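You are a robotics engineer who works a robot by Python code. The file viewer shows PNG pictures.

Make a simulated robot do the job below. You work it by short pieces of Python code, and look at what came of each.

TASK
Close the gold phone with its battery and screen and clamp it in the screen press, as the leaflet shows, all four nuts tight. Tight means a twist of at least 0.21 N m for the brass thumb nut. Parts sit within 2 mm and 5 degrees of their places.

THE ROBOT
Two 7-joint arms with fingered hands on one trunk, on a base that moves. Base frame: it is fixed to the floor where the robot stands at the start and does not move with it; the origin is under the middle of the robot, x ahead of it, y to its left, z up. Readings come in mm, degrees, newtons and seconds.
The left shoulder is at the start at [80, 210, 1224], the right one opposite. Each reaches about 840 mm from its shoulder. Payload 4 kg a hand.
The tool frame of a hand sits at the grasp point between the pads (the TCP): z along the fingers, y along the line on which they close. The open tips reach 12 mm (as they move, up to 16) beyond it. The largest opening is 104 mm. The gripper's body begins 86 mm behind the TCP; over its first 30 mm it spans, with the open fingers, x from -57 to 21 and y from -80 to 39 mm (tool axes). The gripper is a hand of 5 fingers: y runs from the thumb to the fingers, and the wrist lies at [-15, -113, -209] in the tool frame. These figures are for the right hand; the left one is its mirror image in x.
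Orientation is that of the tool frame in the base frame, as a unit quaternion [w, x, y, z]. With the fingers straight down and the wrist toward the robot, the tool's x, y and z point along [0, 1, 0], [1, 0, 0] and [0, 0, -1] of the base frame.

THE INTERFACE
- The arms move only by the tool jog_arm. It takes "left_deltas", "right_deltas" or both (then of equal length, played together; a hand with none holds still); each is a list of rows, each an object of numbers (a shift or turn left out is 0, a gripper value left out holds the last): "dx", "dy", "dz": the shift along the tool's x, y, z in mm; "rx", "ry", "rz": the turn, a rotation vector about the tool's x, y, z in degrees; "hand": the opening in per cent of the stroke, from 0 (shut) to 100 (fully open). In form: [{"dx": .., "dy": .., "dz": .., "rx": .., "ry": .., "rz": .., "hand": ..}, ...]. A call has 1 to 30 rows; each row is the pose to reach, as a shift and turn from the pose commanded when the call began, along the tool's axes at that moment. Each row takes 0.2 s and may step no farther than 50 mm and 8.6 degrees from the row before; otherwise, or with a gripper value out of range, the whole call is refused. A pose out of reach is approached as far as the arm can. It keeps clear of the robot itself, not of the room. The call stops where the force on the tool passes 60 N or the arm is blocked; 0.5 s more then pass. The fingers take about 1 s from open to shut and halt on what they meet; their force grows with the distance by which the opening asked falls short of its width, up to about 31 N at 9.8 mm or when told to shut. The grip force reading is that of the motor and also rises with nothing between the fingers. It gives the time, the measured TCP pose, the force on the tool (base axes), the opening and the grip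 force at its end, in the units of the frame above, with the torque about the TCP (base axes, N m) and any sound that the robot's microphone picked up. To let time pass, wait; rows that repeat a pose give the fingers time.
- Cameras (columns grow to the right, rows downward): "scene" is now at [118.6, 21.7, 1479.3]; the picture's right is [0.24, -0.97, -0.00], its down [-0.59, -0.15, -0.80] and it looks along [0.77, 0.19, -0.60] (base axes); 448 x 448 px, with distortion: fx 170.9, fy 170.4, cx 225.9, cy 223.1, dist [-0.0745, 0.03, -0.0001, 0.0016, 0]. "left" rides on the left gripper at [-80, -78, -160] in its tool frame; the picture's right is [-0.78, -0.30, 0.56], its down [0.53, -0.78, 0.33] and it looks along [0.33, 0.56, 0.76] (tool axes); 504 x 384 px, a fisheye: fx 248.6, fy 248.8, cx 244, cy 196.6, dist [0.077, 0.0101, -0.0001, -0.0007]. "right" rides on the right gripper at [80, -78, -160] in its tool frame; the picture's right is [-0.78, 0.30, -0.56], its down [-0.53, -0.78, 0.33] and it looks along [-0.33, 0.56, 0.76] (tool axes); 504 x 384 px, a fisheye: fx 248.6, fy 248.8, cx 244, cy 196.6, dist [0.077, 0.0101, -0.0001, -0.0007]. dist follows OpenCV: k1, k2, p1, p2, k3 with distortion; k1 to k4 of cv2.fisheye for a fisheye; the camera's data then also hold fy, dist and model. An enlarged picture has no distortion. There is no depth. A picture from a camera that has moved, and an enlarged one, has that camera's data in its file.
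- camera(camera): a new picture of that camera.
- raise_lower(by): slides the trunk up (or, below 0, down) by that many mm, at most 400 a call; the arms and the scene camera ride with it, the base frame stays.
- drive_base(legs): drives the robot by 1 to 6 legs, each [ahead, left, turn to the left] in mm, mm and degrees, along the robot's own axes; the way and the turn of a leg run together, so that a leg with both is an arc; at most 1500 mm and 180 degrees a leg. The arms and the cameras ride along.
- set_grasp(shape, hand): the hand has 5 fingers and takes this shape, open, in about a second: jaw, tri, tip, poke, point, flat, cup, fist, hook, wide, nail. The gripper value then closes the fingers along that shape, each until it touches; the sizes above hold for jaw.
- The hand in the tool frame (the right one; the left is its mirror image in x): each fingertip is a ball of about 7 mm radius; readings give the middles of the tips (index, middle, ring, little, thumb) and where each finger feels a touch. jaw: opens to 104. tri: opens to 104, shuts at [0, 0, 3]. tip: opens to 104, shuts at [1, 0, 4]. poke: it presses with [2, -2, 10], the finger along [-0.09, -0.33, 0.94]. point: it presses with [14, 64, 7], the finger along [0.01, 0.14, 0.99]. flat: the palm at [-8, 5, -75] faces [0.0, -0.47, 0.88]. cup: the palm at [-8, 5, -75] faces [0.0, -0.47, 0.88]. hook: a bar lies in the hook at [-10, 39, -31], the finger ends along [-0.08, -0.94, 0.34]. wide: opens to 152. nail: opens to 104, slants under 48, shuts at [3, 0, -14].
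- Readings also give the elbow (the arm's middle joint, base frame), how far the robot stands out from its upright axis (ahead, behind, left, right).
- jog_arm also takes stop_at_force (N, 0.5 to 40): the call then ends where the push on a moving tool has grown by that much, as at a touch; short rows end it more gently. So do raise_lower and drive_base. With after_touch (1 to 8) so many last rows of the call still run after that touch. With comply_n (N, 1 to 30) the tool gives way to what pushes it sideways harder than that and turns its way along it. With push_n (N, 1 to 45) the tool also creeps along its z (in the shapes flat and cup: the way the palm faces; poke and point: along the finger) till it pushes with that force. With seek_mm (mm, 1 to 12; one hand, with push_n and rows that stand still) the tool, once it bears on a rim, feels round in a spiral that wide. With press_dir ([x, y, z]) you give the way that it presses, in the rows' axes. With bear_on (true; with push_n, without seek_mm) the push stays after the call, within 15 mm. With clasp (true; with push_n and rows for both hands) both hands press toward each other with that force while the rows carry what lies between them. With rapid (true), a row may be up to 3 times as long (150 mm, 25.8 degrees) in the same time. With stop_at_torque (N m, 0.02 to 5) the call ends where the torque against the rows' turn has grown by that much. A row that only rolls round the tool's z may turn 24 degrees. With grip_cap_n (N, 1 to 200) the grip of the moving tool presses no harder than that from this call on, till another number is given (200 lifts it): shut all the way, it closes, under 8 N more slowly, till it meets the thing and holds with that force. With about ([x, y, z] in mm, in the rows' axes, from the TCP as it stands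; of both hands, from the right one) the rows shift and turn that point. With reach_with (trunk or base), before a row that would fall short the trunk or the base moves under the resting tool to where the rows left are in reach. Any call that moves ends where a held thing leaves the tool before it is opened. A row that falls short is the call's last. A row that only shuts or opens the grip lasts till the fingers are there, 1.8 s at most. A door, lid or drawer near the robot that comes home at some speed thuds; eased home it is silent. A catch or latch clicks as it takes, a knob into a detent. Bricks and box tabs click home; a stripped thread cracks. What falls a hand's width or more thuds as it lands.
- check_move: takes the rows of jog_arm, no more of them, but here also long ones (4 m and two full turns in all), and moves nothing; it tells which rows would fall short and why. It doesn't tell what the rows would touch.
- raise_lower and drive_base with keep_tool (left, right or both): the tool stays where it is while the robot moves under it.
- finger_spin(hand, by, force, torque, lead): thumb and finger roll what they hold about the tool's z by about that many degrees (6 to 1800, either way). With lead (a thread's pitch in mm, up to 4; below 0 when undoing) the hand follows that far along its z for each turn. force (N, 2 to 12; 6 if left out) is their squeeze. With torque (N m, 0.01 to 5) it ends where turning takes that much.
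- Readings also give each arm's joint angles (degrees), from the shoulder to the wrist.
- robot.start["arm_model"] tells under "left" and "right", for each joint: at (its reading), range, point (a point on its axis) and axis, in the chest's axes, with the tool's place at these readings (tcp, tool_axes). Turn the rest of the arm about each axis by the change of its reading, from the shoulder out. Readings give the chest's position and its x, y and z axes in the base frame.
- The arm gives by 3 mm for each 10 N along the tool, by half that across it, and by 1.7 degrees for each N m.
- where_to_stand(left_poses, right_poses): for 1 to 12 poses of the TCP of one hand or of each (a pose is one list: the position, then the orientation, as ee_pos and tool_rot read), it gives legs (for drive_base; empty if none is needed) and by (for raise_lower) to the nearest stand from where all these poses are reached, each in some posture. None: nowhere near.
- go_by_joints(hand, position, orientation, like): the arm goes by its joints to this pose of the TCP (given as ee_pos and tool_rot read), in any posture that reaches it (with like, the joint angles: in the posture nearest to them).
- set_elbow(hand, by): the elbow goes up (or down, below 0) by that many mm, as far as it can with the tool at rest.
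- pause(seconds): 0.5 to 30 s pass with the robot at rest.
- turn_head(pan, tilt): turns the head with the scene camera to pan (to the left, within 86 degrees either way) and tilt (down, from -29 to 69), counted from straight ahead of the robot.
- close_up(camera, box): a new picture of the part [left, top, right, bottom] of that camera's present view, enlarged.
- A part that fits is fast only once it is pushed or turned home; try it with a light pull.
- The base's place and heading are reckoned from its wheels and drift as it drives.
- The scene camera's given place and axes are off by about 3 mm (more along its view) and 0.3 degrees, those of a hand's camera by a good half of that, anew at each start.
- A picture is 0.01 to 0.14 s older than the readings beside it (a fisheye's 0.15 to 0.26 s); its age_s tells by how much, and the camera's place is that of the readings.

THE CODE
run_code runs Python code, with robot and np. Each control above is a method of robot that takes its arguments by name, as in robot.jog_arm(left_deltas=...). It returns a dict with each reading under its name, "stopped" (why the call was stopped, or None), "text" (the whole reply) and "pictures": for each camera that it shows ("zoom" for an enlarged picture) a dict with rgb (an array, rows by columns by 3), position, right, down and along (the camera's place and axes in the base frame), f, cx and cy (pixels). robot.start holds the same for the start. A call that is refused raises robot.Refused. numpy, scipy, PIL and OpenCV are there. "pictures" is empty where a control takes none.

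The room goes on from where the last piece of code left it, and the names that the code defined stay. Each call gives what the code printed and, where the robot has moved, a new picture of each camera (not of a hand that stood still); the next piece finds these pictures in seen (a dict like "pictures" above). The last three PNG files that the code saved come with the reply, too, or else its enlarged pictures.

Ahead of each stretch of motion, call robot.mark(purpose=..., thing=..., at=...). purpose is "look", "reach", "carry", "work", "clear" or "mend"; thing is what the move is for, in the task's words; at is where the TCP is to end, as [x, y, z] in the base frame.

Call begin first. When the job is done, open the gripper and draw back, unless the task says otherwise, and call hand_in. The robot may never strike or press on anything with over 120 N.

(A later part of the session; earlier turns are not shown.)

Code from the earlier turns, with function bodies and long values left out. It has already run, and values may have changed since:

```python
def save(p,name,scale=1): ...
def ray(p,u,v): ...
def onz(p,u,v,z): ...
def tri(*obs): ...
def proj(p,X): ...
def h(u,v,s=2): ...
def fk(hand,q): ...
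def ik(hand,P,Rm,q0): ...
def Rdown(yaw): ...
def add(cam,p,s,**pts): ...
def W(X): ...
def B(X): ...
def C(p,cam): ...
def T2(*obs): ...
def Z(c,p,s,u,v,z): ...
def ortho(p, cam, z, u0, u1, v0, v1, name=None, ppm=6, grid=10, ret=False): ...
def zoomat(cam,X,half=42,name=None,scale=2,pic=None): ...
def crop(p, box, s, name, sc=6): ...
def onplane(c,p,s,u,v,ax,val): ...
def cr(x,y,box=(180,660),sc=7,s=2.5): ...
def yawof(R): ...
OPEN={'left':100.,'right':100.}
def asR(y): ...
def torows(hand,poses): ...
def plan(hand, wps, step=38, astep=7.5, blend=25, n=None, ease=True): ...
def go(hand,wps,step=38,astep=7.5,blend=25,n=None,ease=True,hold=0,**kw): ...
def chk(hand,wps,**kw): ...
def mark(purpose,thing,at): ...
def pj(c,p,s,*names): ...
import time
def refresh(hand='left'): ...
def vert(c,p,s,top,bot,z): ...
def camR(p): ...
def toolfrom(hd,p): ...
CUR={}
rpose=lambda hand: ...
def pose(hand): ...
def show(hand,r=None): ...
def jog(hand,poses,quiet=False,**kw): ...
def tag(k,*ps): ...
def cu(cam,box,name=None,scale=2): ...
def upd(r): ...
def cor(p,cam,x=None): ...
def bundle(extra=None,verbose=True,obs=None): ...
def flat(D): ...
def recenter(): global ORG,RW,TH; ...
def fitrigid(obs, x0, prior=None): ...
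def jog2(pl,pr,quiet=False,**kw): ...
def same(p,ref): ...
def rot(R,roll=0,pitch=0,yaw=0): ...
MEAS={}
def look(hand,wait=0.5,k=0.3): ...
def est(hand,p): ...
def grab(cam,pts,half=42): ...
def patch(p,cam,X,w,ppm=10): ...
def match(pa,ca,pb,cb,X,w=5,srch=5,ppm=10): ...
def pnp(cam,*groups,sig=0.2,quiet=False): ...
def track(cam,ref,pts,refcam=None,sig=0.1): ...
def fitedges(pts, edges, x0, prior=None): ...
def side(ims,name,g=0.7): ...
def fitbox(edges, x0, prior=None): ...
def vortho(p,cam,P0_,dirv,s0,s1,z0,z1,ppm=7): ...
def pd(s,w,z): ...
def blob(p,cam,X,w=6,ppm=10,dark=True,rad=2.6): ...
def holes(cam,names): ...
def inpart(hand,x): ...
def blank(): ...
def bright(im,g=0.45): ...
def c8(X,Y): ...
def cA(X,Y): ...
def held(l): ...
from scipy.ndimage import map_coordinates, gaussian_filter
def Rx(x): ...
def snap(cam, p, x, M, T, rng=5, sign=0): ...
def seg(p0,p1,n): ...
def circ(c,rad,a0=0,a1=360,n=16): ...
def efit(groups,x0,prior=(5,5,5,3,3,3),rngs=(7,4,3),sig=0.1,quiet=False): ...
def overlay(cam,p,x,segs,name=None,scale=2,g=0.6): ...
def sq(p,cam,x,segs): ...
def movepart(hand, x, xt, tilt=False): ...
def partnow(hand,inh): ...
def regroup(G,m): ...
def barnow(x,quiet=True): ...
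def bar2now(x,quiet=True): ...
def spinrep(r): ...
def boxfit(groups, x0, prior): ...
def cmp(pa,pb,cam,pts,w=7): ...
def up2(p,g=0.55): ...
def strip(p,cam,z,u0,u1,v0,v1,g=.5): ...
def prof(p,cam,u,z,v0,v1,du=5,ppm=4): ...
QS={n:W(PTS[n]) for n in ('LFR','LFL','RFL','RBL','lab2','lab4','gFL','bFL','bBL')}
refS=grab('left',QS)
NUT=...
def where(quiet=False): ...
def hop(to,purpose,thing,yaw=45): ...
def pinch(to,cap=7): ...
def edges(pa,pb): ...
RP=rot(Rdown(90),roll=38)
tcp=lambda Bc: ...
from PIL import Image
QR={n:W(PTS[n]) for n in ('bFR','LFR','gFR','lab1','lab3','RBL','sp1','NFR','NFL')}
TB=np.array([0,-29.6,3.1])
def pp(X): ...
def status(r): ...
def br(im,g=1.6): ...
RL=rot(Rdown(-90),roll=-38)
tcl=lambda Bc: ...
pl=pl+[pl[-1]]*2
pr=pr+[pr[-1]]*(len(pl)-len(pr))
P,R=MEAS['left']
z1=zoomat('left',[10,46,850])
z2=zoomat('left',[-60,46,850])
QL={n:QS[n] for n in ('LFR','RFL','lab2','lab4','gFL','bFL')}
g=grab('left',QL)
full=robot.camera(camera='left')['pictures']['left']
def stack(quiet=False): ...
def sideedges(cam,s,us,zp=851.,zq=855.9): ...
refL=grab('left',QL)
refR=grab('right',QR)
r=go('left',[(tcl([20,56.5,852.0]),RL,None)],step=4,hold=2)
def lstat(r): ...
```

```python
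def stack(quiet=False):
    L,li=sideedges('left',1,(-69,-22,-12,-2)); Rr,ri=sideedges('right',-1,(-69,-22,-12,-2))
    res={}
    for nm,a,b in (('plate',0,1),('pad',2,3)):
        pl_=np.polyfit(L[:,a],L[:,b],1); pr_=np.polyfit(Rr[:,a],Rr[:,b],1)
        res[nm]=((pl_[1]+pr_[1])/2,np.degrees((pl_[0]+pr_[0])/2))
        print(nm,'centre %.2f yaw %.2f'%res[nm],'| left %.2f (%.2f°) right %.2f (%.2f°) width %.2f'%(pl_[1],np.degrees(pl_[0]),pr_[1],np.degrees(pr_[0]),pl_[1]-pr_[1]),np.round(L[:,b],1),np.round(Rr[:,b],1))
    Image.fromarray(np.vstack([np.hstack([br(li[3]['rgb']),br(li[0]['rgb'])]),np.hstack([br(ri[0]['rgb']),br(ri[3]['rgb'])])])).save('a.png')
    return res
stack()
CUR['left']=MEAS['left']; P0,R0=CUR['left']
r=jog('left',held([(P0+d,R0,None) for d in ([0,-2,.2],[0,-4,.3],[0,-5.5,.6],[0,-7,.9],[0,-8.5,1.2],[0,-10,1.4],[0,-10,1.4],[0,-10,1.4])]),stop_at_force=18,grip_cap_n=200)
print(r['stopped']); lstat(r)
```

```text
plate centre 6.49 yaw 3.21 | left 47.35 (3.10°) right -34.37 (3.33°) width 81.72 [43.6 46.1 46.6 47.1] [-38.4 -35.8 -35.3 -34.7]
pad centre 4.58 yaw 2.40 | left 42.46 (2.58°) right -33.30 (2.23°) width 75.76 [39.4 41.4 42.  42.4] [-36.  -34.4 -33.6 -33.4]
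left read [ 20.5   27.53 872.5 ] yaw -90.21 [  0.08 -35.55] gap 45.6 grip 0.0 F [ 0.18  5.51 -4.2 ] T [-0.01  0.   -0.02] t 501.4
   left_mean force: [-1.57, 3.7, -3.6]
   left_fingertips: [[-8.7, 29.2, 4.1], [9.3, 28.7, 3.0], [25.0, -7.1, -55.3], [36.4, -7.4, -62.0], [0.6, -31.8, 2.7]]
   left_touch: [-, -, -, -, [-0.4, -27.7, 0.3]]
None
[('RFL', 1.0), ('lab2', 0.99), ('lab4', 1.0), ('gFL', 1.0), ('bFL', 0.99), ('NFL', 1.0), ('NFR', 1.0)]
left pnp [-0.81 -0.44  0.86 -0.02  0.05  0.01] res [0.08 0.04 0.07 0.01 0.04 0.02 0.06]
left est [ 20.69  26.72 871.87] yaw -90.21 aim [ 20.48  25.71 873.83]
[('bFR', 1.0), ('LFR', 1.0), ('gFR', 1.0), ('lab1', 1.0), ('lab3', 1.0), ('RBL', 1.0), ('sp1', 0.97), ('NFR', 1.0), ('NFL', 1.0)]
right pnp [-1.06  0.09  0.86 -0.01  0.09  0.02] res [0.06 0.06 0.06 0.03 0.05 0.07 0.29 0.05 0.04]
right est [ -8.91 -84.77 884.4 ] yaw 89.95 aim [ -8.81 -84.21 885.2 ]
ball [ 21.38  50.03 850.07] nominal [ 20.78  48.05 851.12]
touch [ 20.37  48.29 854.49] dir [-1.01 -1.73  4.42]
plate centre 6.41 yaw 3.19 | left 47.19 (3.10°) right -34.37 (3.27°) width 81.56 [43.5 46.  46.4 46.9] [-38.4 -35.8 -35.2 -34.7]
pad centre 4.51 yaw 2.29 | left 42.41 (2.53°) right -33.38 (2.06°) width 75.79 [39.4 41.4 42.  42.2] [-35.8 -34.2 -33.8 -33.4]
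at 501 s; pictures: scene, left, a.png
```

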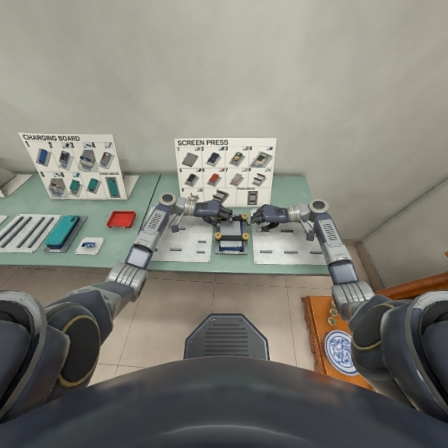

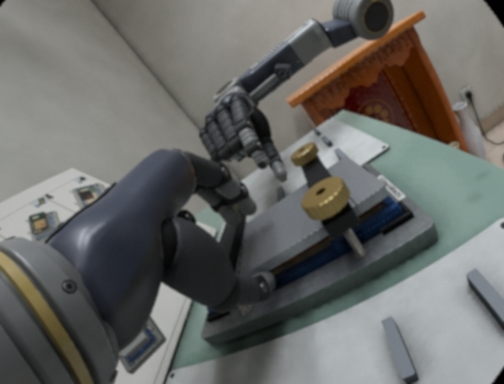

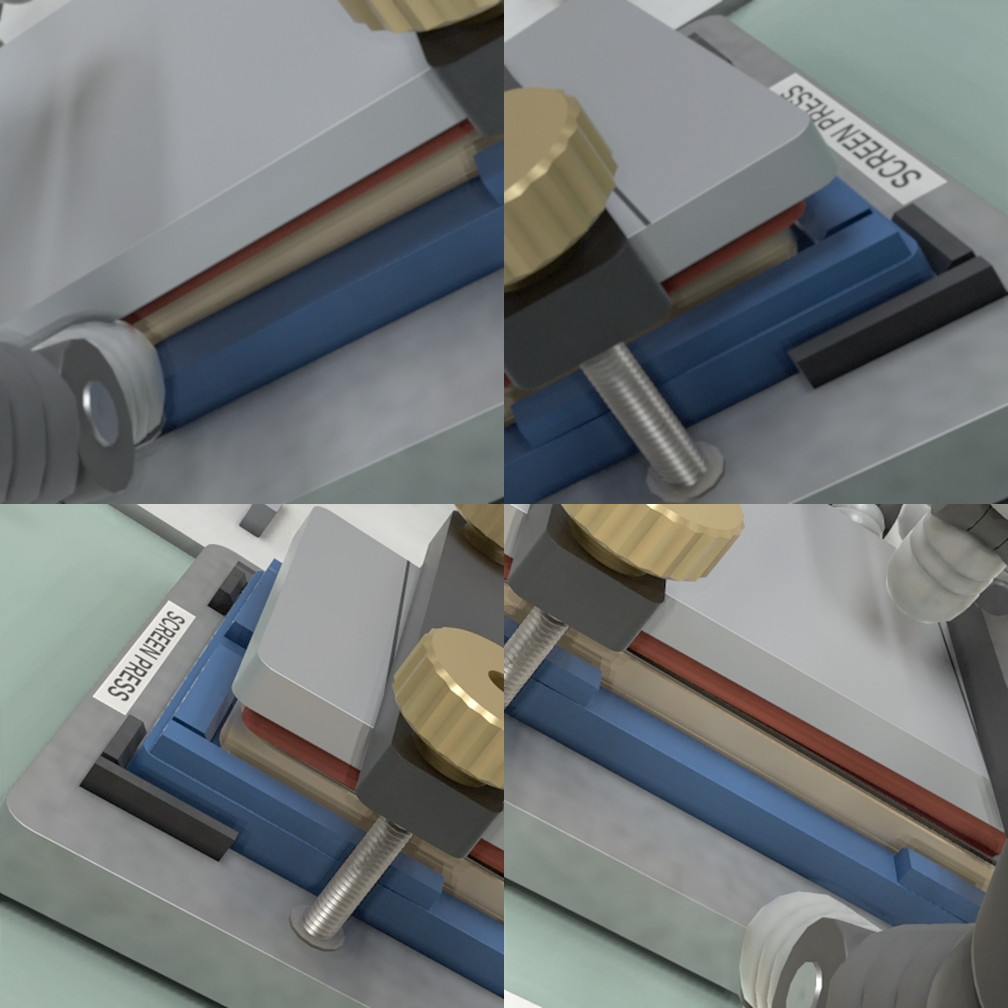

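```python
P0,R0=CUR['left']
r=jog('left',held([(P0+d,R0,None) for d in ([0,-1.5,0],[0,-3,0],[0,-4,0],[0,-4,0],[0,-4,0])]),stop_at_force=16)
print(r['stopped']); lstat(r)
```

```text
left read [ 20.46  26.23 871.7 ] yaw -90.00 [ -0.05 -35.34] gap 44.5 grip 0.1 F [-0.81  8.92 -5.6 ] T [0.04 0.05 0.02] t 503.0
   left_mean force: [-4.43, 8.28, -4.87]
   left_fingertips: [[-8.7, 29.2, 4.1], [9.3, 28.7, 3.0], [25.0, -7.1, -55.3], [36.4, -7.4, -62.0], [0.6, -31.8, 2.7]]
   left_touch: [-, -, -, -, [0.7, -28.1, 1.7]]
None
[('RFL', 1.0), ('lab2', 0.99), ('lab4', 1.0), ('gFL', 1.0), ('bFL', 0.98), ('NFL', 1.0), ('NFR', 1.0)]
left pnp [ 0.08 -1.24  0.65  0.06  0.07  0.01] res [0.08 0.05 0.08 0.04 0.06 0.01 0.05]
left est [ 20.88  25.87 870.98] yaw -89.98 aim [ 20.48  21.71 873.83]
[('bFR', 1.0), ('LFR', 1.0), ('gFR', 1.0), ('lab1', 1.0), ('lab3', 1.0), ('RBL', 1.0), ('sp1', 0.91), ('NFR', 1.0), ('NFL', 1.0)]
right pnp [-0.01 -0.16  0.14  0.07  0.   -0.11] res [0.03 0.03 0.06 0.03 0.06 0.05 0.12 0.07 0.1 ]
right est [ -8.92 -84.09 884.49] yaw 89.95 aim [ -8.81 -84.21 885.2 ]
ball [ 21.47  49.25 849.26] nominal [ 20.87  47.28 850.3 ]
touch [ 21.57  46.96 852.33] dir [ 0.1  -2.3   3.07]
plate centre 6.15 yaw 3.25 | left 47.00 (3.23°) right -34.70 (3.27°) width 81.69 [43.1 45.6 46.2 46.8] [-38.7 -36.1 -35.5 -35.1]
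pad centre 4.28 yaw 2.40 | left 42.22 (2.73°) right -33.67 (2.08°) width 75.89 [39.  41.2 41.6 42.2] [-36.2 -34.6 -34.  -33.8]
at 503 s; pictures: scene, a.png
```

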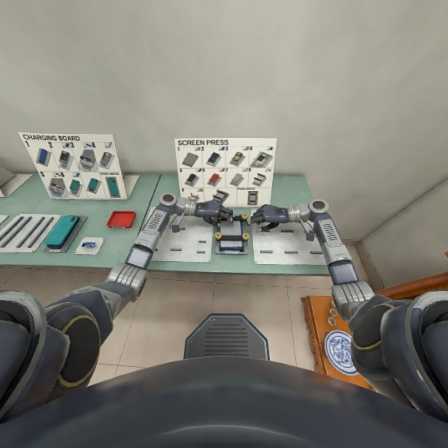

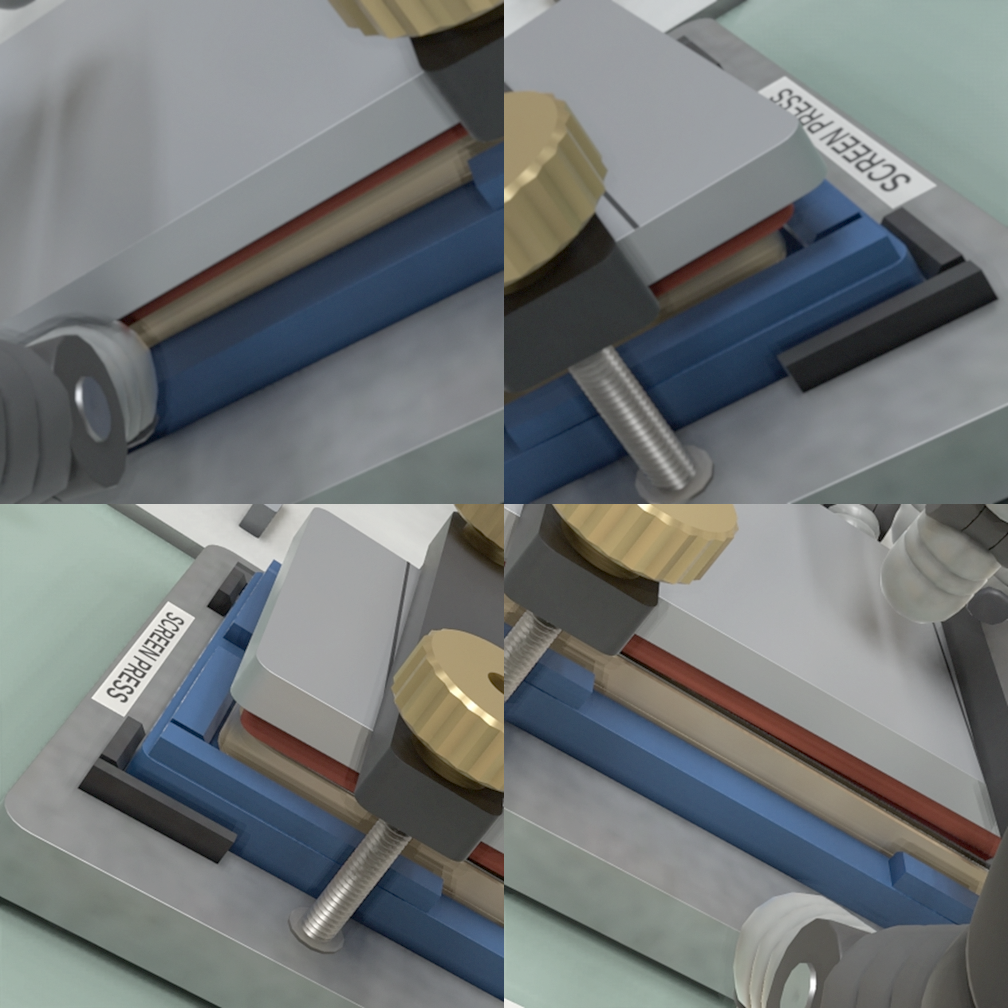

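```python
P0,R0=CUR['left']
r=jog('left',held([(P0+d,R0,None) for d in ([0,-1,0],[0,-2,0],[0,-2,0],[0,-2,0],[0,-2,0])]),stop_at_force=16)
print(r['stopped']); lstat(r)
```

```text
left read [ 20.43  25.92 871.8 ] yaw -89.88 [  0.01 -35.25] gap 43.8 grip 0.1 F [-0.23 13.15 -7.2 ] T [0.07 0.04 0.02] t 504.6
   left_mean force: [-5.49, 11.2, -6.65]
   left_fingertips: [[-8.7, 29.2, 4.1], [9.3, 28.7, 3.0], [25.0, -7.1, -55.3], [36.4, -7.4, -62.0], [0.6, -31.8, 2.7]]
   left_touch: [-, -, -, -, [1.2, -29.0, 2.9]]
None
[('RFL', 1.0), ('lab2', 1.0), ('lab4', 1.0), ('gFL', 1.0), ('bFL', 0.98), ('NFL', 1.0), ('NFR', 1.0)]
left pnp [-0.2  -0.54  1.3   0.01  0.08  0.03] res [0.07 0.05 0.08 0.03 0.08 0.02 0.04]
left est [ 20.94  25.74 870.91] yaw -89.91 aim [ 20.48  19.71 873.83]
[('bFR', 1.0), ('LFR', 1.0), ('gFR', 1.0), ('lab1', 1.0), ('lab3', 1.0), ('RBL', 1.0), ('sp1', 0.93), ('NFR', 1.0), ('NFL', 1.0)]
right pnp [-0.02 -0.18  0.29  0.06  0.01 -0.11] res [0.02 0.01 0.05 0.04 0.06 0.03 0.06 0.07 0.09]
right est [ -8.89 -83.55 884.49] yaw 89.95 aim [ -8.81 -84.21 885.2 ]
ball [ 21.5   49.18 849.25] nominal [ 20.91  47.2  850.29]
touch [ 22.11  46.85 850.82] dir [ 0.6  -2.33  1.56]
plate centre 6.03 yaw 3.16 | left 46.79 (3.09°) right -34.73 (3.23°) width 81.52 [43.1 45.5 46.  46.5] [-38.7 -36.2 -35.6 -35. ]
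pad centre 4.12 yaw 2.27 | left 42.02 (2.55°) right -33.79 (1.99°) width 75.81 [39.  41.  41.4 42. ] [-36.2 -34.8 -34.  -33.8]
at 505 s; pictures: scene, a.png
```

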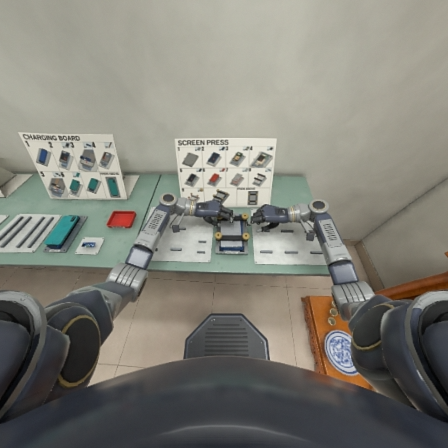

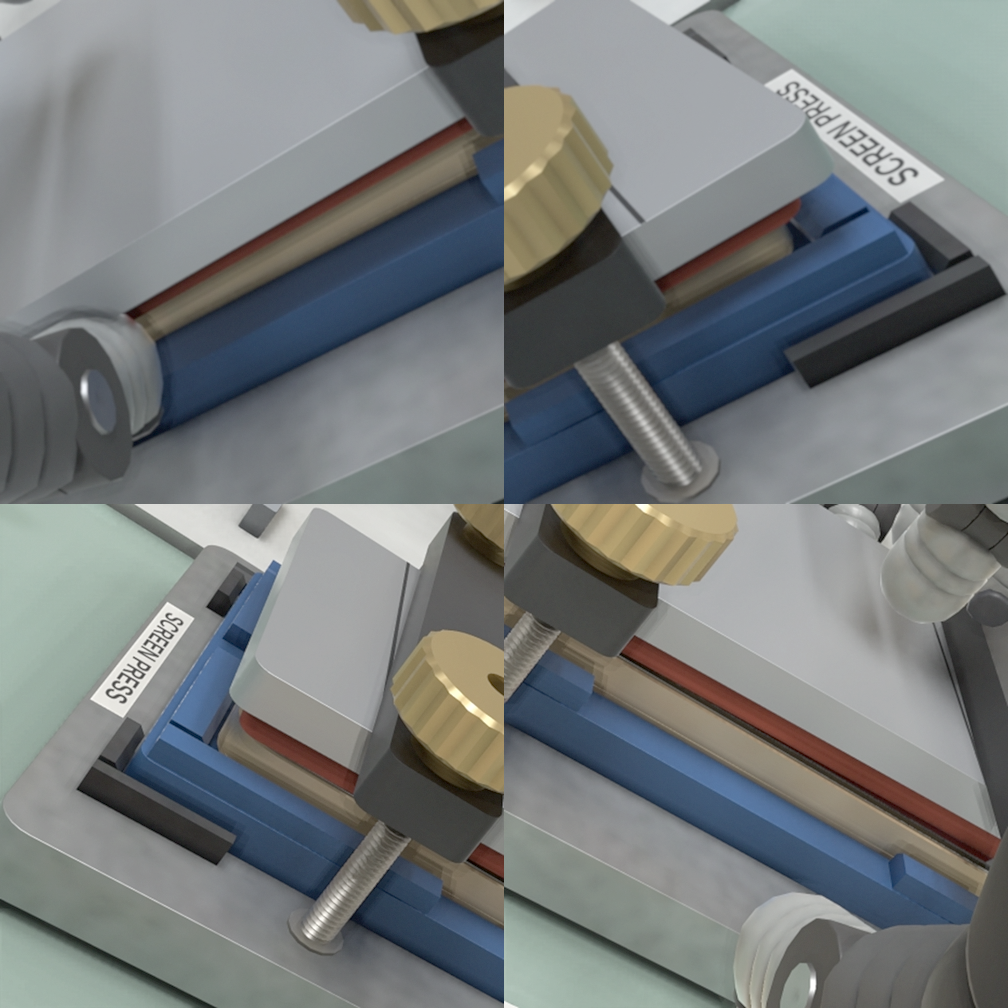

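```python
P0,R0=CUR['left']; b0=P0+R0@TB; print(b0)
tl=lambda b: np.array(b,float)-R0@TB
bs=[(20.5,44,852.3),(20.5,48,851.5),(20.5,53,852),(20.5,57,854.5),(21,57.5,858),(21,55.5,859.5),(21,53.5,859.6),(21,51.5,859.9),(21,49.5,860.2),(21,48,860.4),(21,47,860.5),(21,47,860.5),(21,47,860.5),(21,47,860.5)]
mark('mend','plate',tl([21,47,860]))
r=jog('left',[(tl(b),R0,None) for b in bs])
print(r['stopped']); lstat(r)
```

```text
[ 20.6   41.02 853.04]
left read [ 22.66  30.62 888.7 ] yaw -90.19 [  0.38 -35.41] gap 43.7 grip 0.1 F [-2.47  7.91  8.8 ] T [0.4  0.05 0.07] t 507.6
   left_mean force: [-5.86, 6.14, 7.63]
   left_fingertips: [[-8.7, 29.2, 4.1], [9.3, 28.7, 3.0], [25.0, -7.1, -55.3], [36.4, -7.4, -62.0], [-0.4, -28.5, 3.5]]
   left_touch: [-, -, -, -, [0.3, -29.6, 8.4]]
None
[('RFL', 1.0), ('lab2', 1.0), ('lab4', 1.0), ('gFL', 0.99), ('bFL', 0.96), ('NFL', 1.0), ('NFR', 1.0)]
left pnp [-0.56 -1.24  1.21 -0.    0.03  0.  ] res [0.04 0.06 0.15 0.05 0.07 0.01 0.05]
left est [ 21.41  29.95 887.71] yaw -90.30 aim [ 20.88  25.7  881.29]
[('bFR', 1.0), ('LFR', 1.0), ('gFR', 1.0), ('lab1', 1.0), ('lab3', 1.0), ('RBL', 1.0), ('sp1', 0.91), ('NFR', 1.0), ('NFL', 1.0)]
right pnp [ 0.38  0.86  0.21  0.04  0.06 -0.1 ] res [0.01 0.05 0.05 0.02 0.05 0.11 0.29 0.05 0.14]
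right est [ -9.72 -84.48 884.72] yaw 89.96 aim [ -8.81 -84.21 885.2 ]
ball [ 21.15  50.19 867.34] nominal [ 21.55  51.3  866.97]
touch [ 21.87  48.03 862.81] dir [ 0.73 -2.16 -4.53]
plate centre 4.36 yaw 2.80 | left 45.27 (2.73°) right -36.55 (2.87°) width 81.82 [42.  44.1 44.6 45.1] [-40.  -37.8 -37.4 -36.8]
pad centre 2.87 yaw 2.06 | left 40.83 (2.31°) right -35.09 (1.81°) width 75.93 [38.  40.  40.4 40.8] [-37.2 -36.  -35.4 -35.2]
at 508 s; pictures: scene, left, a.png
```

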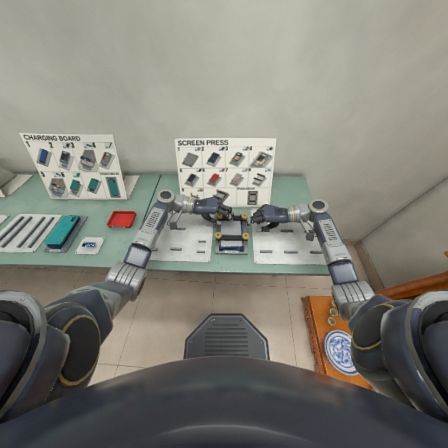

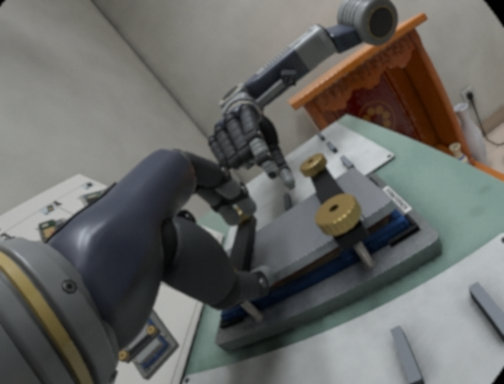

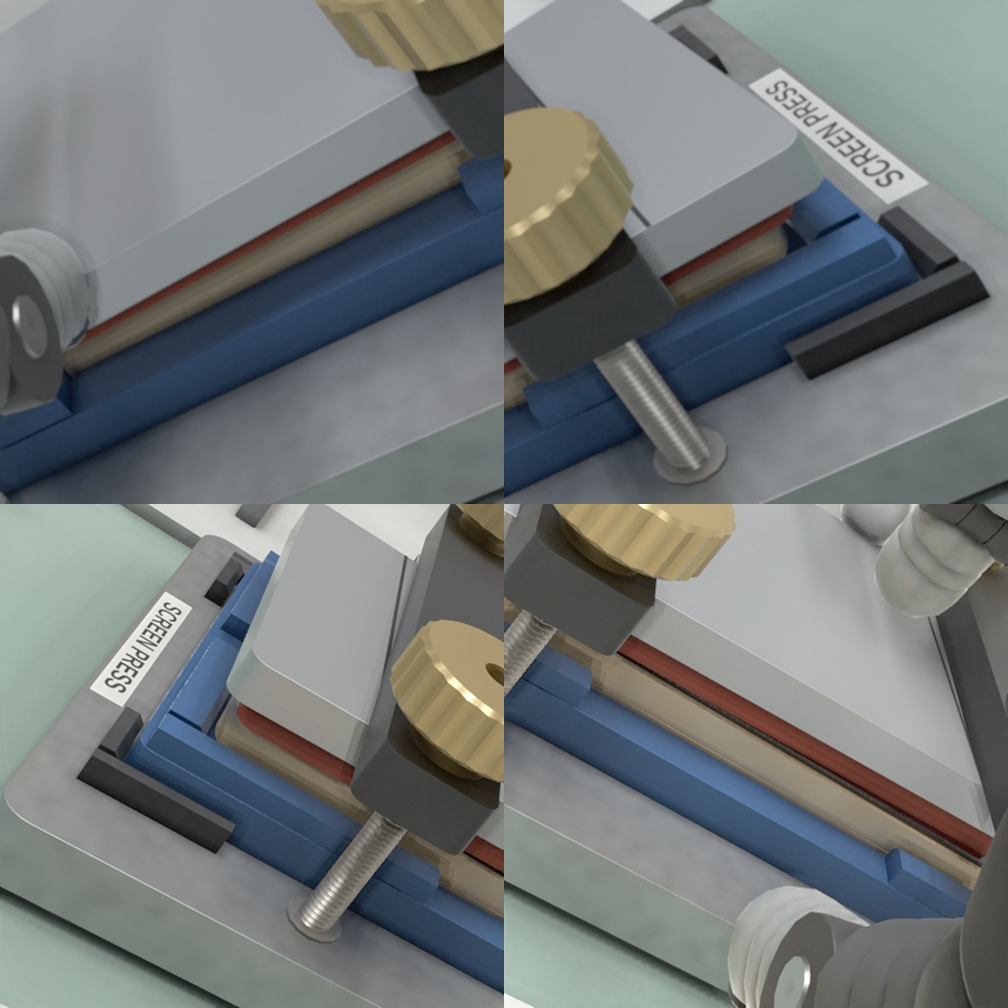

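```python
P0,R0=CUR['left']
r=jog('left',[(P0+d,R0,None) for d in ([0,-.7,0],[0,-1.4,0],[0,-2,0],[0,-2,0],[0,-2,0],[0,-2,0],[0,-2,0])])
print(r['stopped']); lstat(r)
```

```text
left read [ 23.03  28.04 887.5 ] yaw -90.23 [  0.13 -35.38] gap 44.3 grip 0.1 F [-4.36  9.09 11.6 ] T [0.41 0.15 0.07] t 509.1
   left_mean force: [-7.73, 6.44, 11.56]
   left_fingertips: [[-8.7, 29.2, 4.1], [9.3, 28.7, 3.0], [25.0, -7.1, -55.3], [36.4, -7.4, -62.0], [-1.8, -30.0, 2.6]]
   left_touch: [-, -, -, -, [-0.4, -30.3, 9.5]]
None
[('RFL', 1.0), ('lab2', 1.0), ('lab4', 1.0), ('gFL', 0.99), ('bFL', 0.94), ('NFL', 1.0), ('NFR', 1.0)]
left pnp [ 0.4  -0.23 -1.03  0.    0.02 -0.03] res [0.03 0.06 0.14 0.11 0.04 0.   0.04]
left est [ 22.07  28.3  888.59] yaw -90.25 aim [ 20.88  23.7  881.29]
[('bFR', 1.0), ('LFR', 1.0), ('gFR', 1.0), ('lab1', 1.0), ('lab3', 1.0), ('RBL', 1.0), ('sp1', 0.93), ('NFR', 1.0), ('NFL', 1.0)]
right pnp [ 0.49  0.96  0.35  0.05  0.05 -0.12] res [0.05 0.05 0.07 0.03 0.03 0.02 0.08 0.08 0.15]
right est [ -9.89 -84.14 884.96] yaw 90.00 aim [ -8.81 -84.21 885.2 ]
ball [ 20.39  50.33 868.05] nominal [ 22.19  49.71 867.91]
touch [ 21.81  46.32 862.43] dir [ 1.43 -4.02 -5.61]
plate centre 3.60 yaw 2.45 | left 44.46 (2.40°) right -37.26 (2.49°) width 81.71 [41.6 43.5 43.9 44.3] [-40.3 -38.4 -37.9 -37.5]
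pad centre 2.25 yaw 1.74 | left 40.19 (1.95°) right -35.69 (1.54°) width 75.89 [37.8 39.4 39.8 40.2] [-37.4 -36.8 -35.8 -35.6]
at 509 s; pictures: scene, a.png
```

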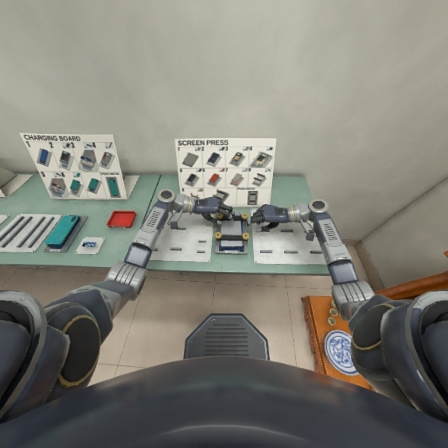

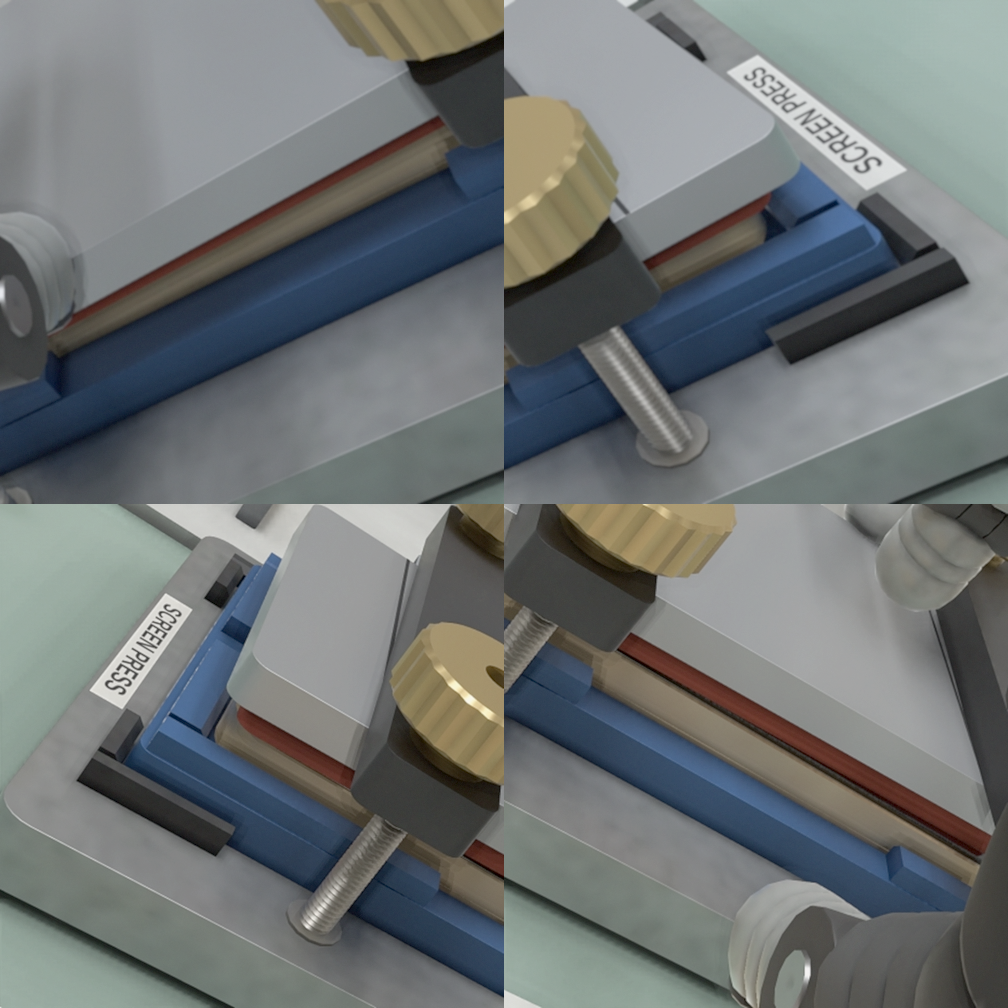

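```python
P0,R0=CUR['left']
r=jog('left',[(P0+d,R0,None) for d in ([0,-.7,.4],[0,-1.4,.8],[0,-2,1.2],[0,-2,1.2],[0,-2,1.2],[0,-2,1.2],[0,-2,1.2])])
print(r['stopped']); lstat(r)
```

```text
left read [ 20.45  26.68 889.7 ] yaw -90.28 [  0.23 -35.4 ] gap 45.1 grip 0.1 F [-3.9   8.88 10.  ] T [0.44 0.11 0.07] t 510.6
   left_mean force: [-7.77, 6.8, 9.69]
   left_fingertips: [[-8.7, 29.2, 4.1], [9.3, 28.7, 3.0], [25.0, -7.1, -55.3], [36.4, -7.4, -62.0], [1.9, -30.7, 3.1]]
   left_touch: [-, -, -, -, [1.7, -31.1, 9.1]]
None
[('RFL', 1.0), ('lab2', 1.0), ('lab4', 1.0), ('gFL', 0.99), ('bFL', 0.9), ('NFL', 1.0), ('NFR', 1.0)]
left pnp [ 0.67 -1.36  0.7  -0.04  0.04  0.02] res [0.02 0.04 0.11 0.11 0.06 0.09 0.08]
left est [ 21.31  26.39 889.36] yaw -90.22 aim [ 20.88  21.7  882.49]
[('bFR', 1.0), ('LFR', 1.0), ('gFR', 1.0), ('lab1', 1.0), ('lab3', 1.0), ('RBL', 1.0), ('sp1', 0.94), ('NFR', 1.0), ('NFL', 1.0)]
right pnp [ 0.51  0.89  0.26  0.05  0.05 -0.12] res [0.06 0.05 0.07 0.03 0.03 0.03 0.08 0.08 0.16]
right est [ -9.81 -84.15 885.04] yaw 90.00 aim [ -8.81 -84.21 885.2 ]
ball [ 23.31  48.65 868.  ] nominal [ 21.41  47.79 868.67]
touch [ 23.13  45.27 863.03] dir [-0.18 -3.38 -4.97]
plate centre 3.12 yaw 2.22 | left 43.99 (2.12°) right -37.75 (2.31°) width 81.73 [41.5 43.1 43.5 43.9] [-40.6 -38.8 -38.4 -38. ]
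pad centre 2.02 yaw 1.65 | left 40.01 (1.89°) right -35.98 (1.41°) width 75.99 [37.8 39.2 39.6 40. ] [-37.6 -37.  -36.2 -35.8]
at 511 s; pictures: scene, a.png
```

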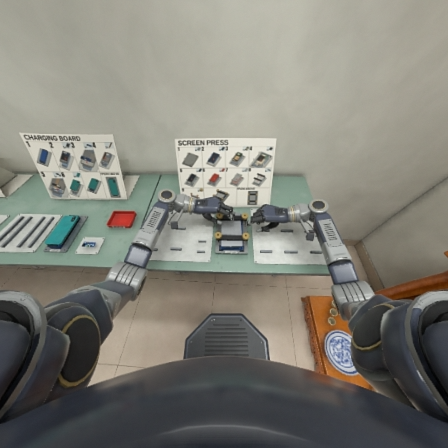

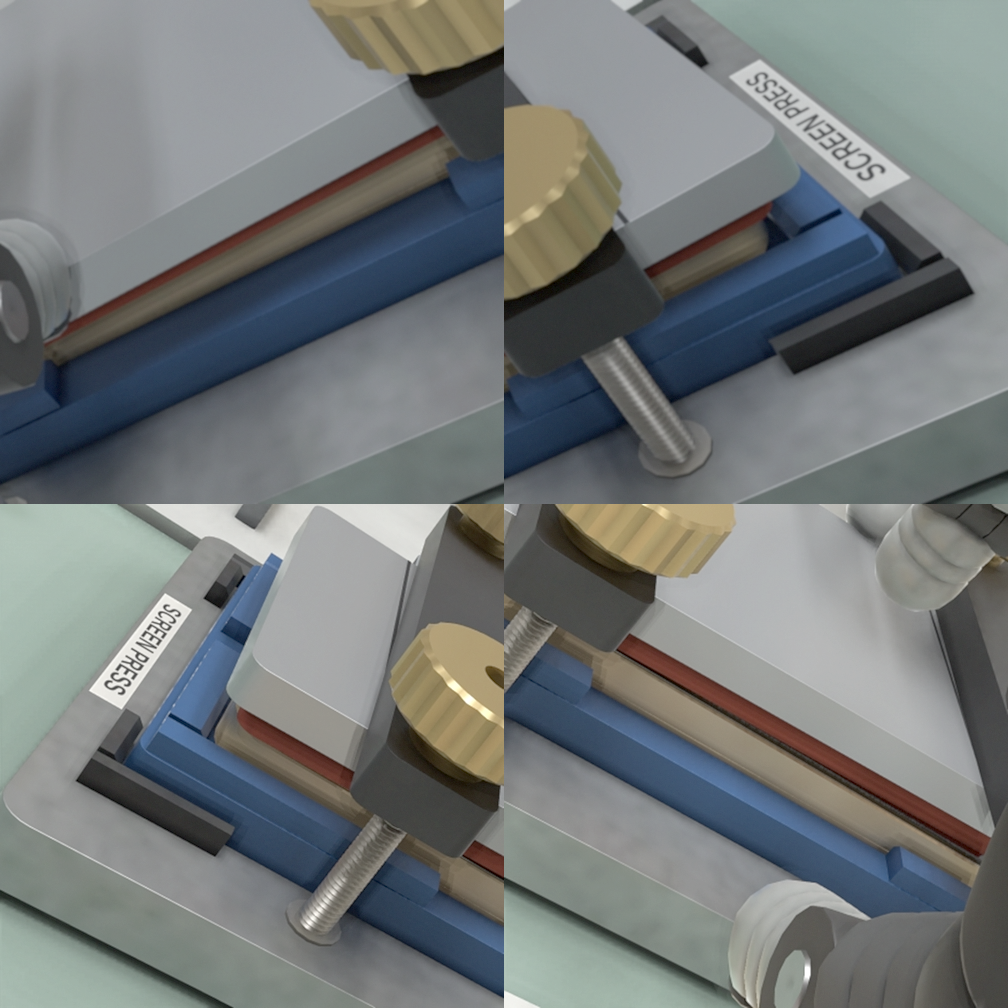

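```python
def lower(us=(-20,-5)):
    out={}
    for cam,s in (('left',1),('right',-1)):
        for u in us:
            p=zoomat(cam,[u,s*42,843]); 
            v0,v1=(20,60) if s>0 else (-60,-20)
            vs,c=prof(p,cam,u,843.3,v0,v1,du=3,ppm=10)
            if s>0: vs=vs[::-1]; c=c[::-1]
            c=gaussian_filter(c,(1.2,0)); bl=(c[:,2]+3)/(c[:,0]+3); i=np.where(bl>1.5)[0][0]
            a=i-15; ph=vs[a+np.gradient(np.log(bl))[a:i+10].argmax()]
            vs2,c2=prof(p,cam,u,835,v0,v1,du=3,ppm=10)
            if s>0: vs2=vs2[::-1]; c2=c2[::-1]
            c2=gaussian_filter(c2,(1.2,0)); bl=(c2[:,2]+3)/(c2[:,0]+3); i=np.where(bl>1.5)[0][-1]
            a=max(i-15,0); mo=vs2[a+np.gradient(c2[:,0])[a:i+20].argmax()]
            out[(cam,u)]=(ph,mo)
    for u in us:
        L,R_=out[('left',u)],out[('right',u)]
        print('u',u,'phone centre %.2f (w %.1f)'%((L[0]+R_[0])/2,L[0]-R_[0]),'mould centre %.2f (w %.1f)'%((L[1]+R_[1])/2,L[1]-R_[1]))
lower()
pL=zoomat('left',[-10,42,845]); pR=zoomat('right',[-10,-42,845])
side([ortho(pL,'left',843.3,-30,10,15,62,ppm=12,grid=5),ortho(pR,'right',843.3,-30,10,-62,-15,ppm=12,grid=5)],'a.png',g=.6)
```

```text
u -20 phone centre -0.40 (w 75.1) mould centre -0.15 (w 89.8)
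u -5 phone centre -0.45 (w 75.0) mould centre -0.20 (w 89.7)
at 511 s; pictures: a.png
```

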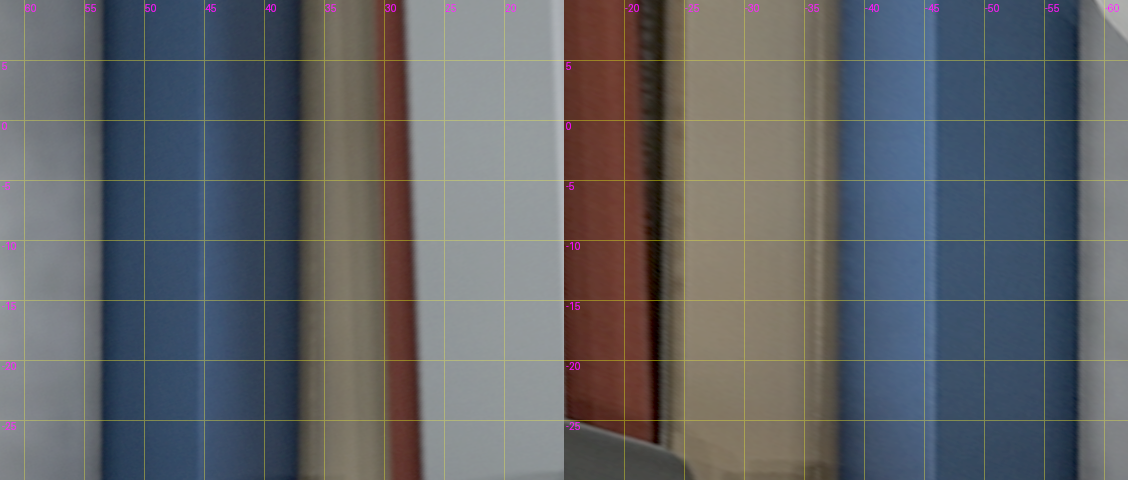

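```python
P0,R0=CUR['left']; b0=P0+R0@TB; print(b0)
bs=[(21,46,863),(21,50,863),(21,53,862),(21,54.5,860.5),(21,54.5,859.8),(21,54.5,859.8),(21,54.5,859.8)]
r=jog('left',[(tl(b),R0,None) for b in bs])
print(r['stopped']); lstat(r); lower((-10,))
```

```text
[ 21.   43.  861.7]
left read [ 20.92  33.59 880.7 ] yaw -90.33 [  0.02 -35.64] gap 43.6 grip 0.1 F [ 0.31 -1.02 -0.5 ] T [-0.01 -0.03 -0.04] t 512.1
   left_mean force: [-0.01, -0.15, 0.1]
   left_fingertips: [[-8.7, 29.2, 4.1], [9.3, 28.7, 3.0], [25.0, -7.1, -55.3], [36.4, -7.4, -62.0], [0.2, -30.4, 3.5]]
None
[('LFR', 0.69), ('RFL', 1.0), ('lab2', 1.0), ('lab4', 1.0), ('gFL', 1.0), ('bFL', 0.97), ('NFL', 1.0), ('NFR', 1.0)]
left pnp [ 0.42 -1.02  1.98 -0.04  0.03 -0.04] res [0.02 0.04 0.12 0.02 0.04 0.   0.14]
left est [ 21.05  32.42 880.94] yaw -90.39 aim [ 20.88  33.2  880.59]
[('bFR', 1.0), ('LFR', 1.0), ('gFR', 1.0), ('lab1', 1.0), ('lab3', 1.0), ('RBL', 1.0), ('sp1', 1.0), ('NFR', 1.0), ('NFL', 1.0)]
right pnp [ 0.07  0.5   0.75 -0.    0.03 -0.  ] res [0.02 0.04 0.03 0.04 0.02 0.02 0.04 0.01 0.08]
right est [ -9.13 -85.67 884.58] yaw 89.95 aim [ -8.81 -84.21 885.2 ]
ball [ 21.42  54.09 859.33] nominal [ 21.21  53.71 860.14]
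plate centre 2.97 yaw 2.24 | left 43.84 (2.09°) right -37.89 (2.39°) width 81.73 [41.4 43.  43.3 43.7] [-40.8 -39.  -38.5 -38.1]
pad centre 1.92 yaw 1.70 | left 39.82 (1.91°) right -35.99 (1.49°) width 75.82 [37.6 39.  39.4 39.8] [-37.6 -37.  -36.4 -35.6]
u -10 phone centre -0.45 (w 75.0) mould centre -0.20 (w 89.7)
at 512 s; pictures: scene, left, a.png
```

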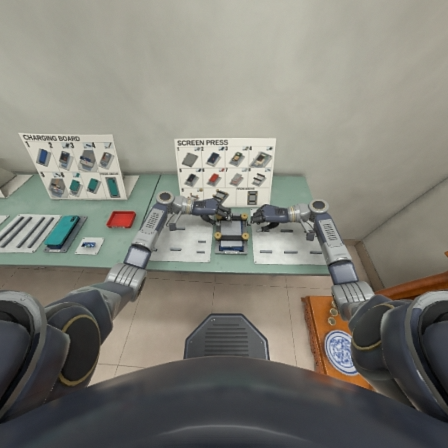

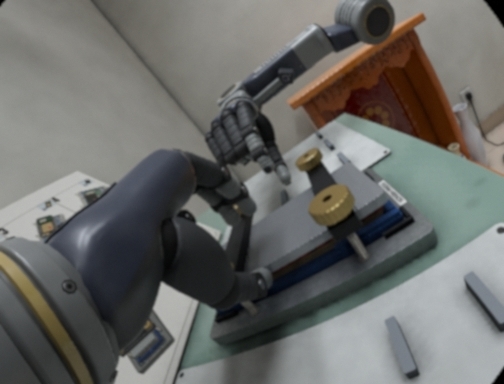

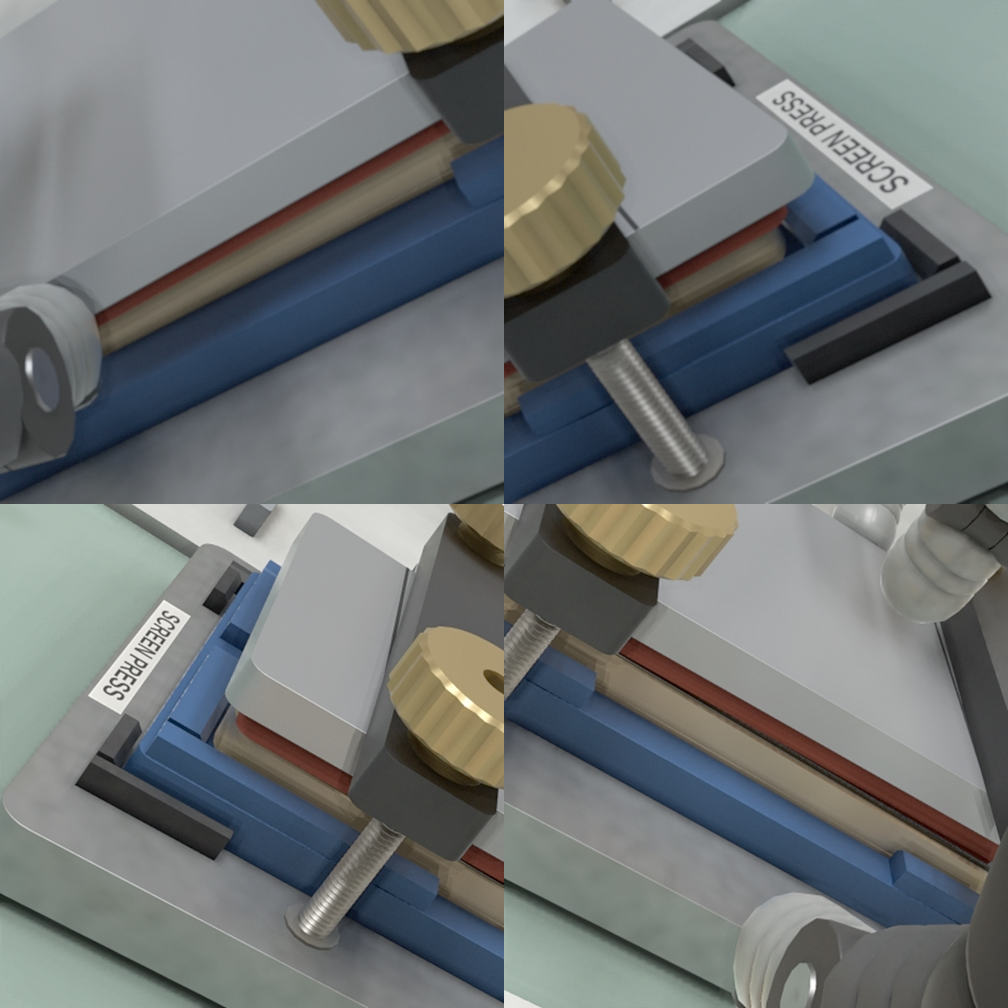

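```python
bs=[(21,53,859.8),(21,51.5,859.8),(21,50,859.8),(21,48.7,859.9),(21,47.4,860),(21,46.2,860),(21,46.2,860),(21,46.2,860),(21,46.2,860)]
r=jog('left',[(tl(b),R0,None) for b in bs])
print(r['stopped']); lstat(r); lower((-10,))
```

```text
left read [ 22.24  27.74 881.2 ] yaw -90.17 [ -0.   -35.45] gap 44.6 grip 0.1 F [-0.5   6.69  0.4 ] T [ 0.16  0.01 -0.03] t 514.4
   left_mean force: [-3.0, 4.96, 1.12]
   left_fingertips: [[-8.7, 29.2, 4.1], [9.3, 28.7, 3.0], [25.0, -7.1, -55.3], [36.4, -7.4, -62.0], [-0.2, -32.1, 2.3]]
   left_touch: [-, -, -, -, [-0.6, -26.8, 6.8]]
None
[('RFL', 1.0), ('lab2', 1.0), ('lab4', 1.0), ('gFL', 0.99), ('bFL', 0.96), ('NFL', 1.0), ('NFR', 1.0)]
left pnp [-0.14 -0.33  0.63 -0.02  0.05 -0.  ] res [0.03 0.07 0.12 0.07 0.04 0.06 0.09]
left est [ 21.56  27.38 881.35] yaw -90.17 aim [ 20.88  24.9  880.79]
[('bFR', 1.0), ('LFR', 1.0), ('gFR', 1.0), ('lab1', 1.0), ('lab3', 1.0), ('RBL', 1.0), ('sp1', 0.91), ('NFR', 1.0), ('NFL', 1.0)]
right pnp [-0.89  0.41  1.17 -0.04  0.03 -0.01] res [0.03 0.04 0.03 0.01 0.03 0.04 0.41 0.01 0.02]
right est [ -9.21 -84.49 884.58] yaw 89.98 aim [ -8.81 -84.21 885.2 ]
ball [ 21.44  51.22 859.74] nominal [ 21.63  48.76 860.65]
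touch [ 21.03  44.27 859.47] dir [-0.41 -6.95 -0.27]
plate centre 2.66 yaw 2.24 | left 43.52 (2.16°) right -38.20 (2.31°) width 81.72 [40.9 42.6 43.  43.3] [-41.  -39.2 -38.8 -38.4]
pad centre 1.71 yaw 1.68 | left 39.73 (1.98°) right -36.32 (1.38°) width 76.05 [37.4 39.  39.4 39.6] [-37.8 -37.2 -36.8 -36. ]
u -10 phone centre -0.50 (w 75.3) mould centre -0.20 (w 89.9)
at 514 s; pictures: scene, left, a.png
```

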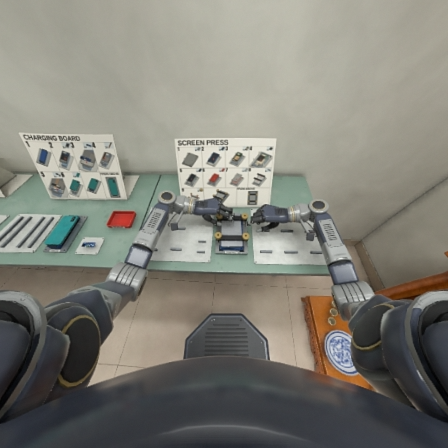

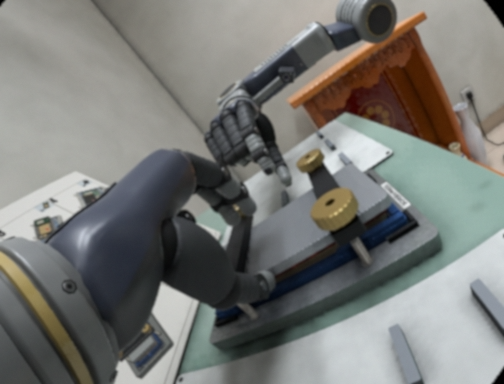

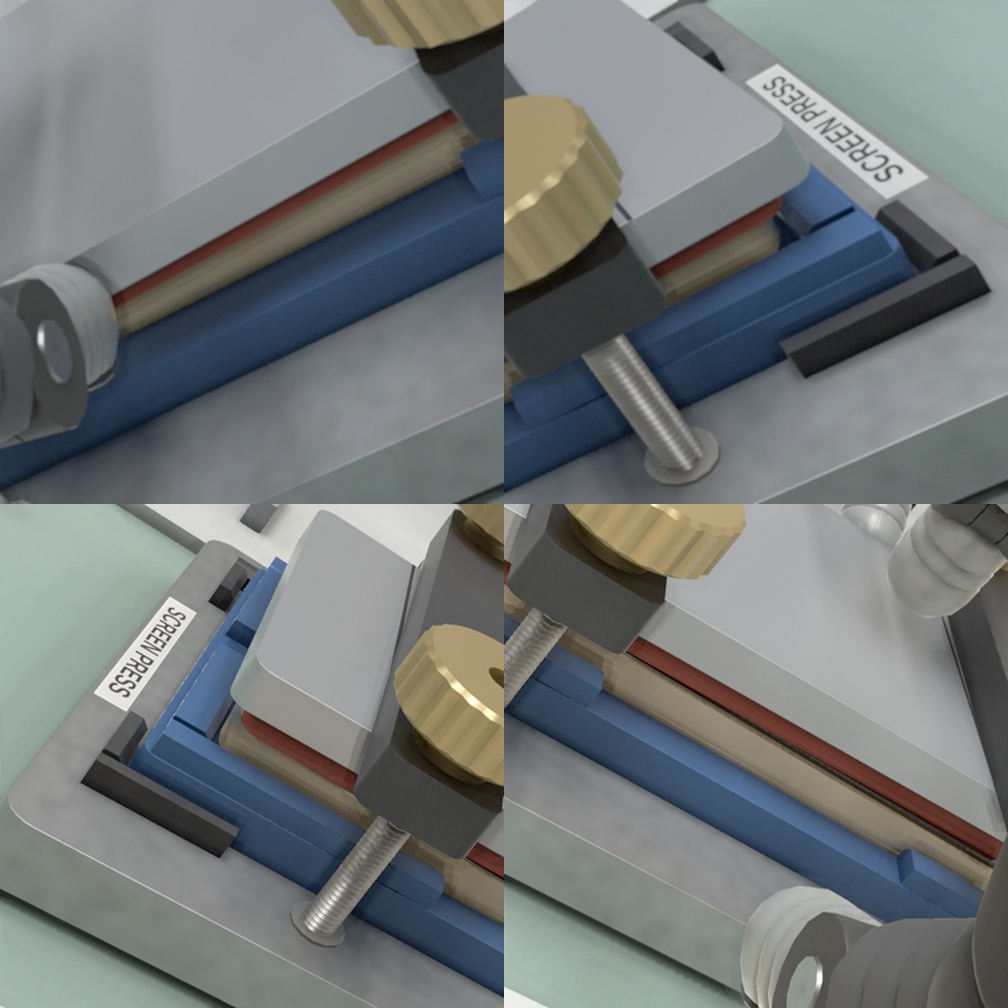

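```python
bs=[(21,45.5,860),(21,44.8,860),(21,44.2,860),(21,44.2,860),(21,44.2,860),(21,44.2,860),(21,44.2,860)]
r=jog('left',[(tl(b),R0,None) for b in bs])
print(r['stopped']); lstat(r); lower((-10,))
```

```text
left read [ 22.15  27.55 880.8 ] yaw -90.18 [  0.02 -35.37] gap 44.3 grip 0.1 F [-0.83  8.16 -1.4 ] T [0.16 0.02 0.02] t 515.9
   left_mean force: [-3.73, 7.07, -0.75]
   left_fingertips: [[-8.7, 29.2, 4.1], [9.3, 28.7, 3.0], [25.0, -7.1, -55.3], [36.4, -7.4, -62.0], [-0.3, -30.4, 3.0]]
   left_touch: [-, -, -, -, [0.5, -27.0, 5.3]]
None
[('RFL', 1.0), ('lab2', 1.0), ('lab4', 1.0), ('gFL', 0.99), ('bFL', 0.96), ('NFL', 1.0), ('NFR', 1.0)]
left pnp [-0.24 -0.38  0.55 -0.04  0.06  0.01] res [0.05 0.04 0.13 0.08 0.04 0.04 0.09]
left est [ 21.46  27.26 880.94] yaw -90.12 aim [ 20.88  22.9  880.79]
[('bFR', 1.0), ('LFR', 1.0), ('gFR', 1.0), ('lab1', 1.0), ('lab3', 1.0), ('RBL', 1.0), ('sp1', 0.9), ('NFR', 1.0), ('NFL', 1.0)]
right pnp [-0.8   0.37  1.22 -0.04  0.02 -0.02] res [0.06 0.05 0.05 0.01 0.02 0.03 0.19 0.04 0.02]
right est [ -9.08 -84.28 884.58] yaw 89.99 aim [ -8.81 -84.21 885.2 ]
ball [ 21.21  49.37 859.86] nominal [ 21.51  48.68 860.28]
touch [ 22.    45.27 860.15] dir [ 0.8  -4.1   0.28]
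plate centre 1.30 yaw 1.91 | left 43.06 (2.12°) right -40.45 (1.70°) width 83.51 [40.5 42.2 42.5 42.9] [-41.4 -45.9 -39.2 -38.8]
pad centre 1.45 yaw 1.81 | left 39.38 (2.03°) right -36.47 (1.58°) width 75.86 [37.  38.6 39.  39.4] [-38.2 -37.4 -37.2 -36. ]
u -10 phone centre -0.55 (w 75.2) mould centre -0.25 (w 89.8)
at 516 s; pictures: scene, a.png
```

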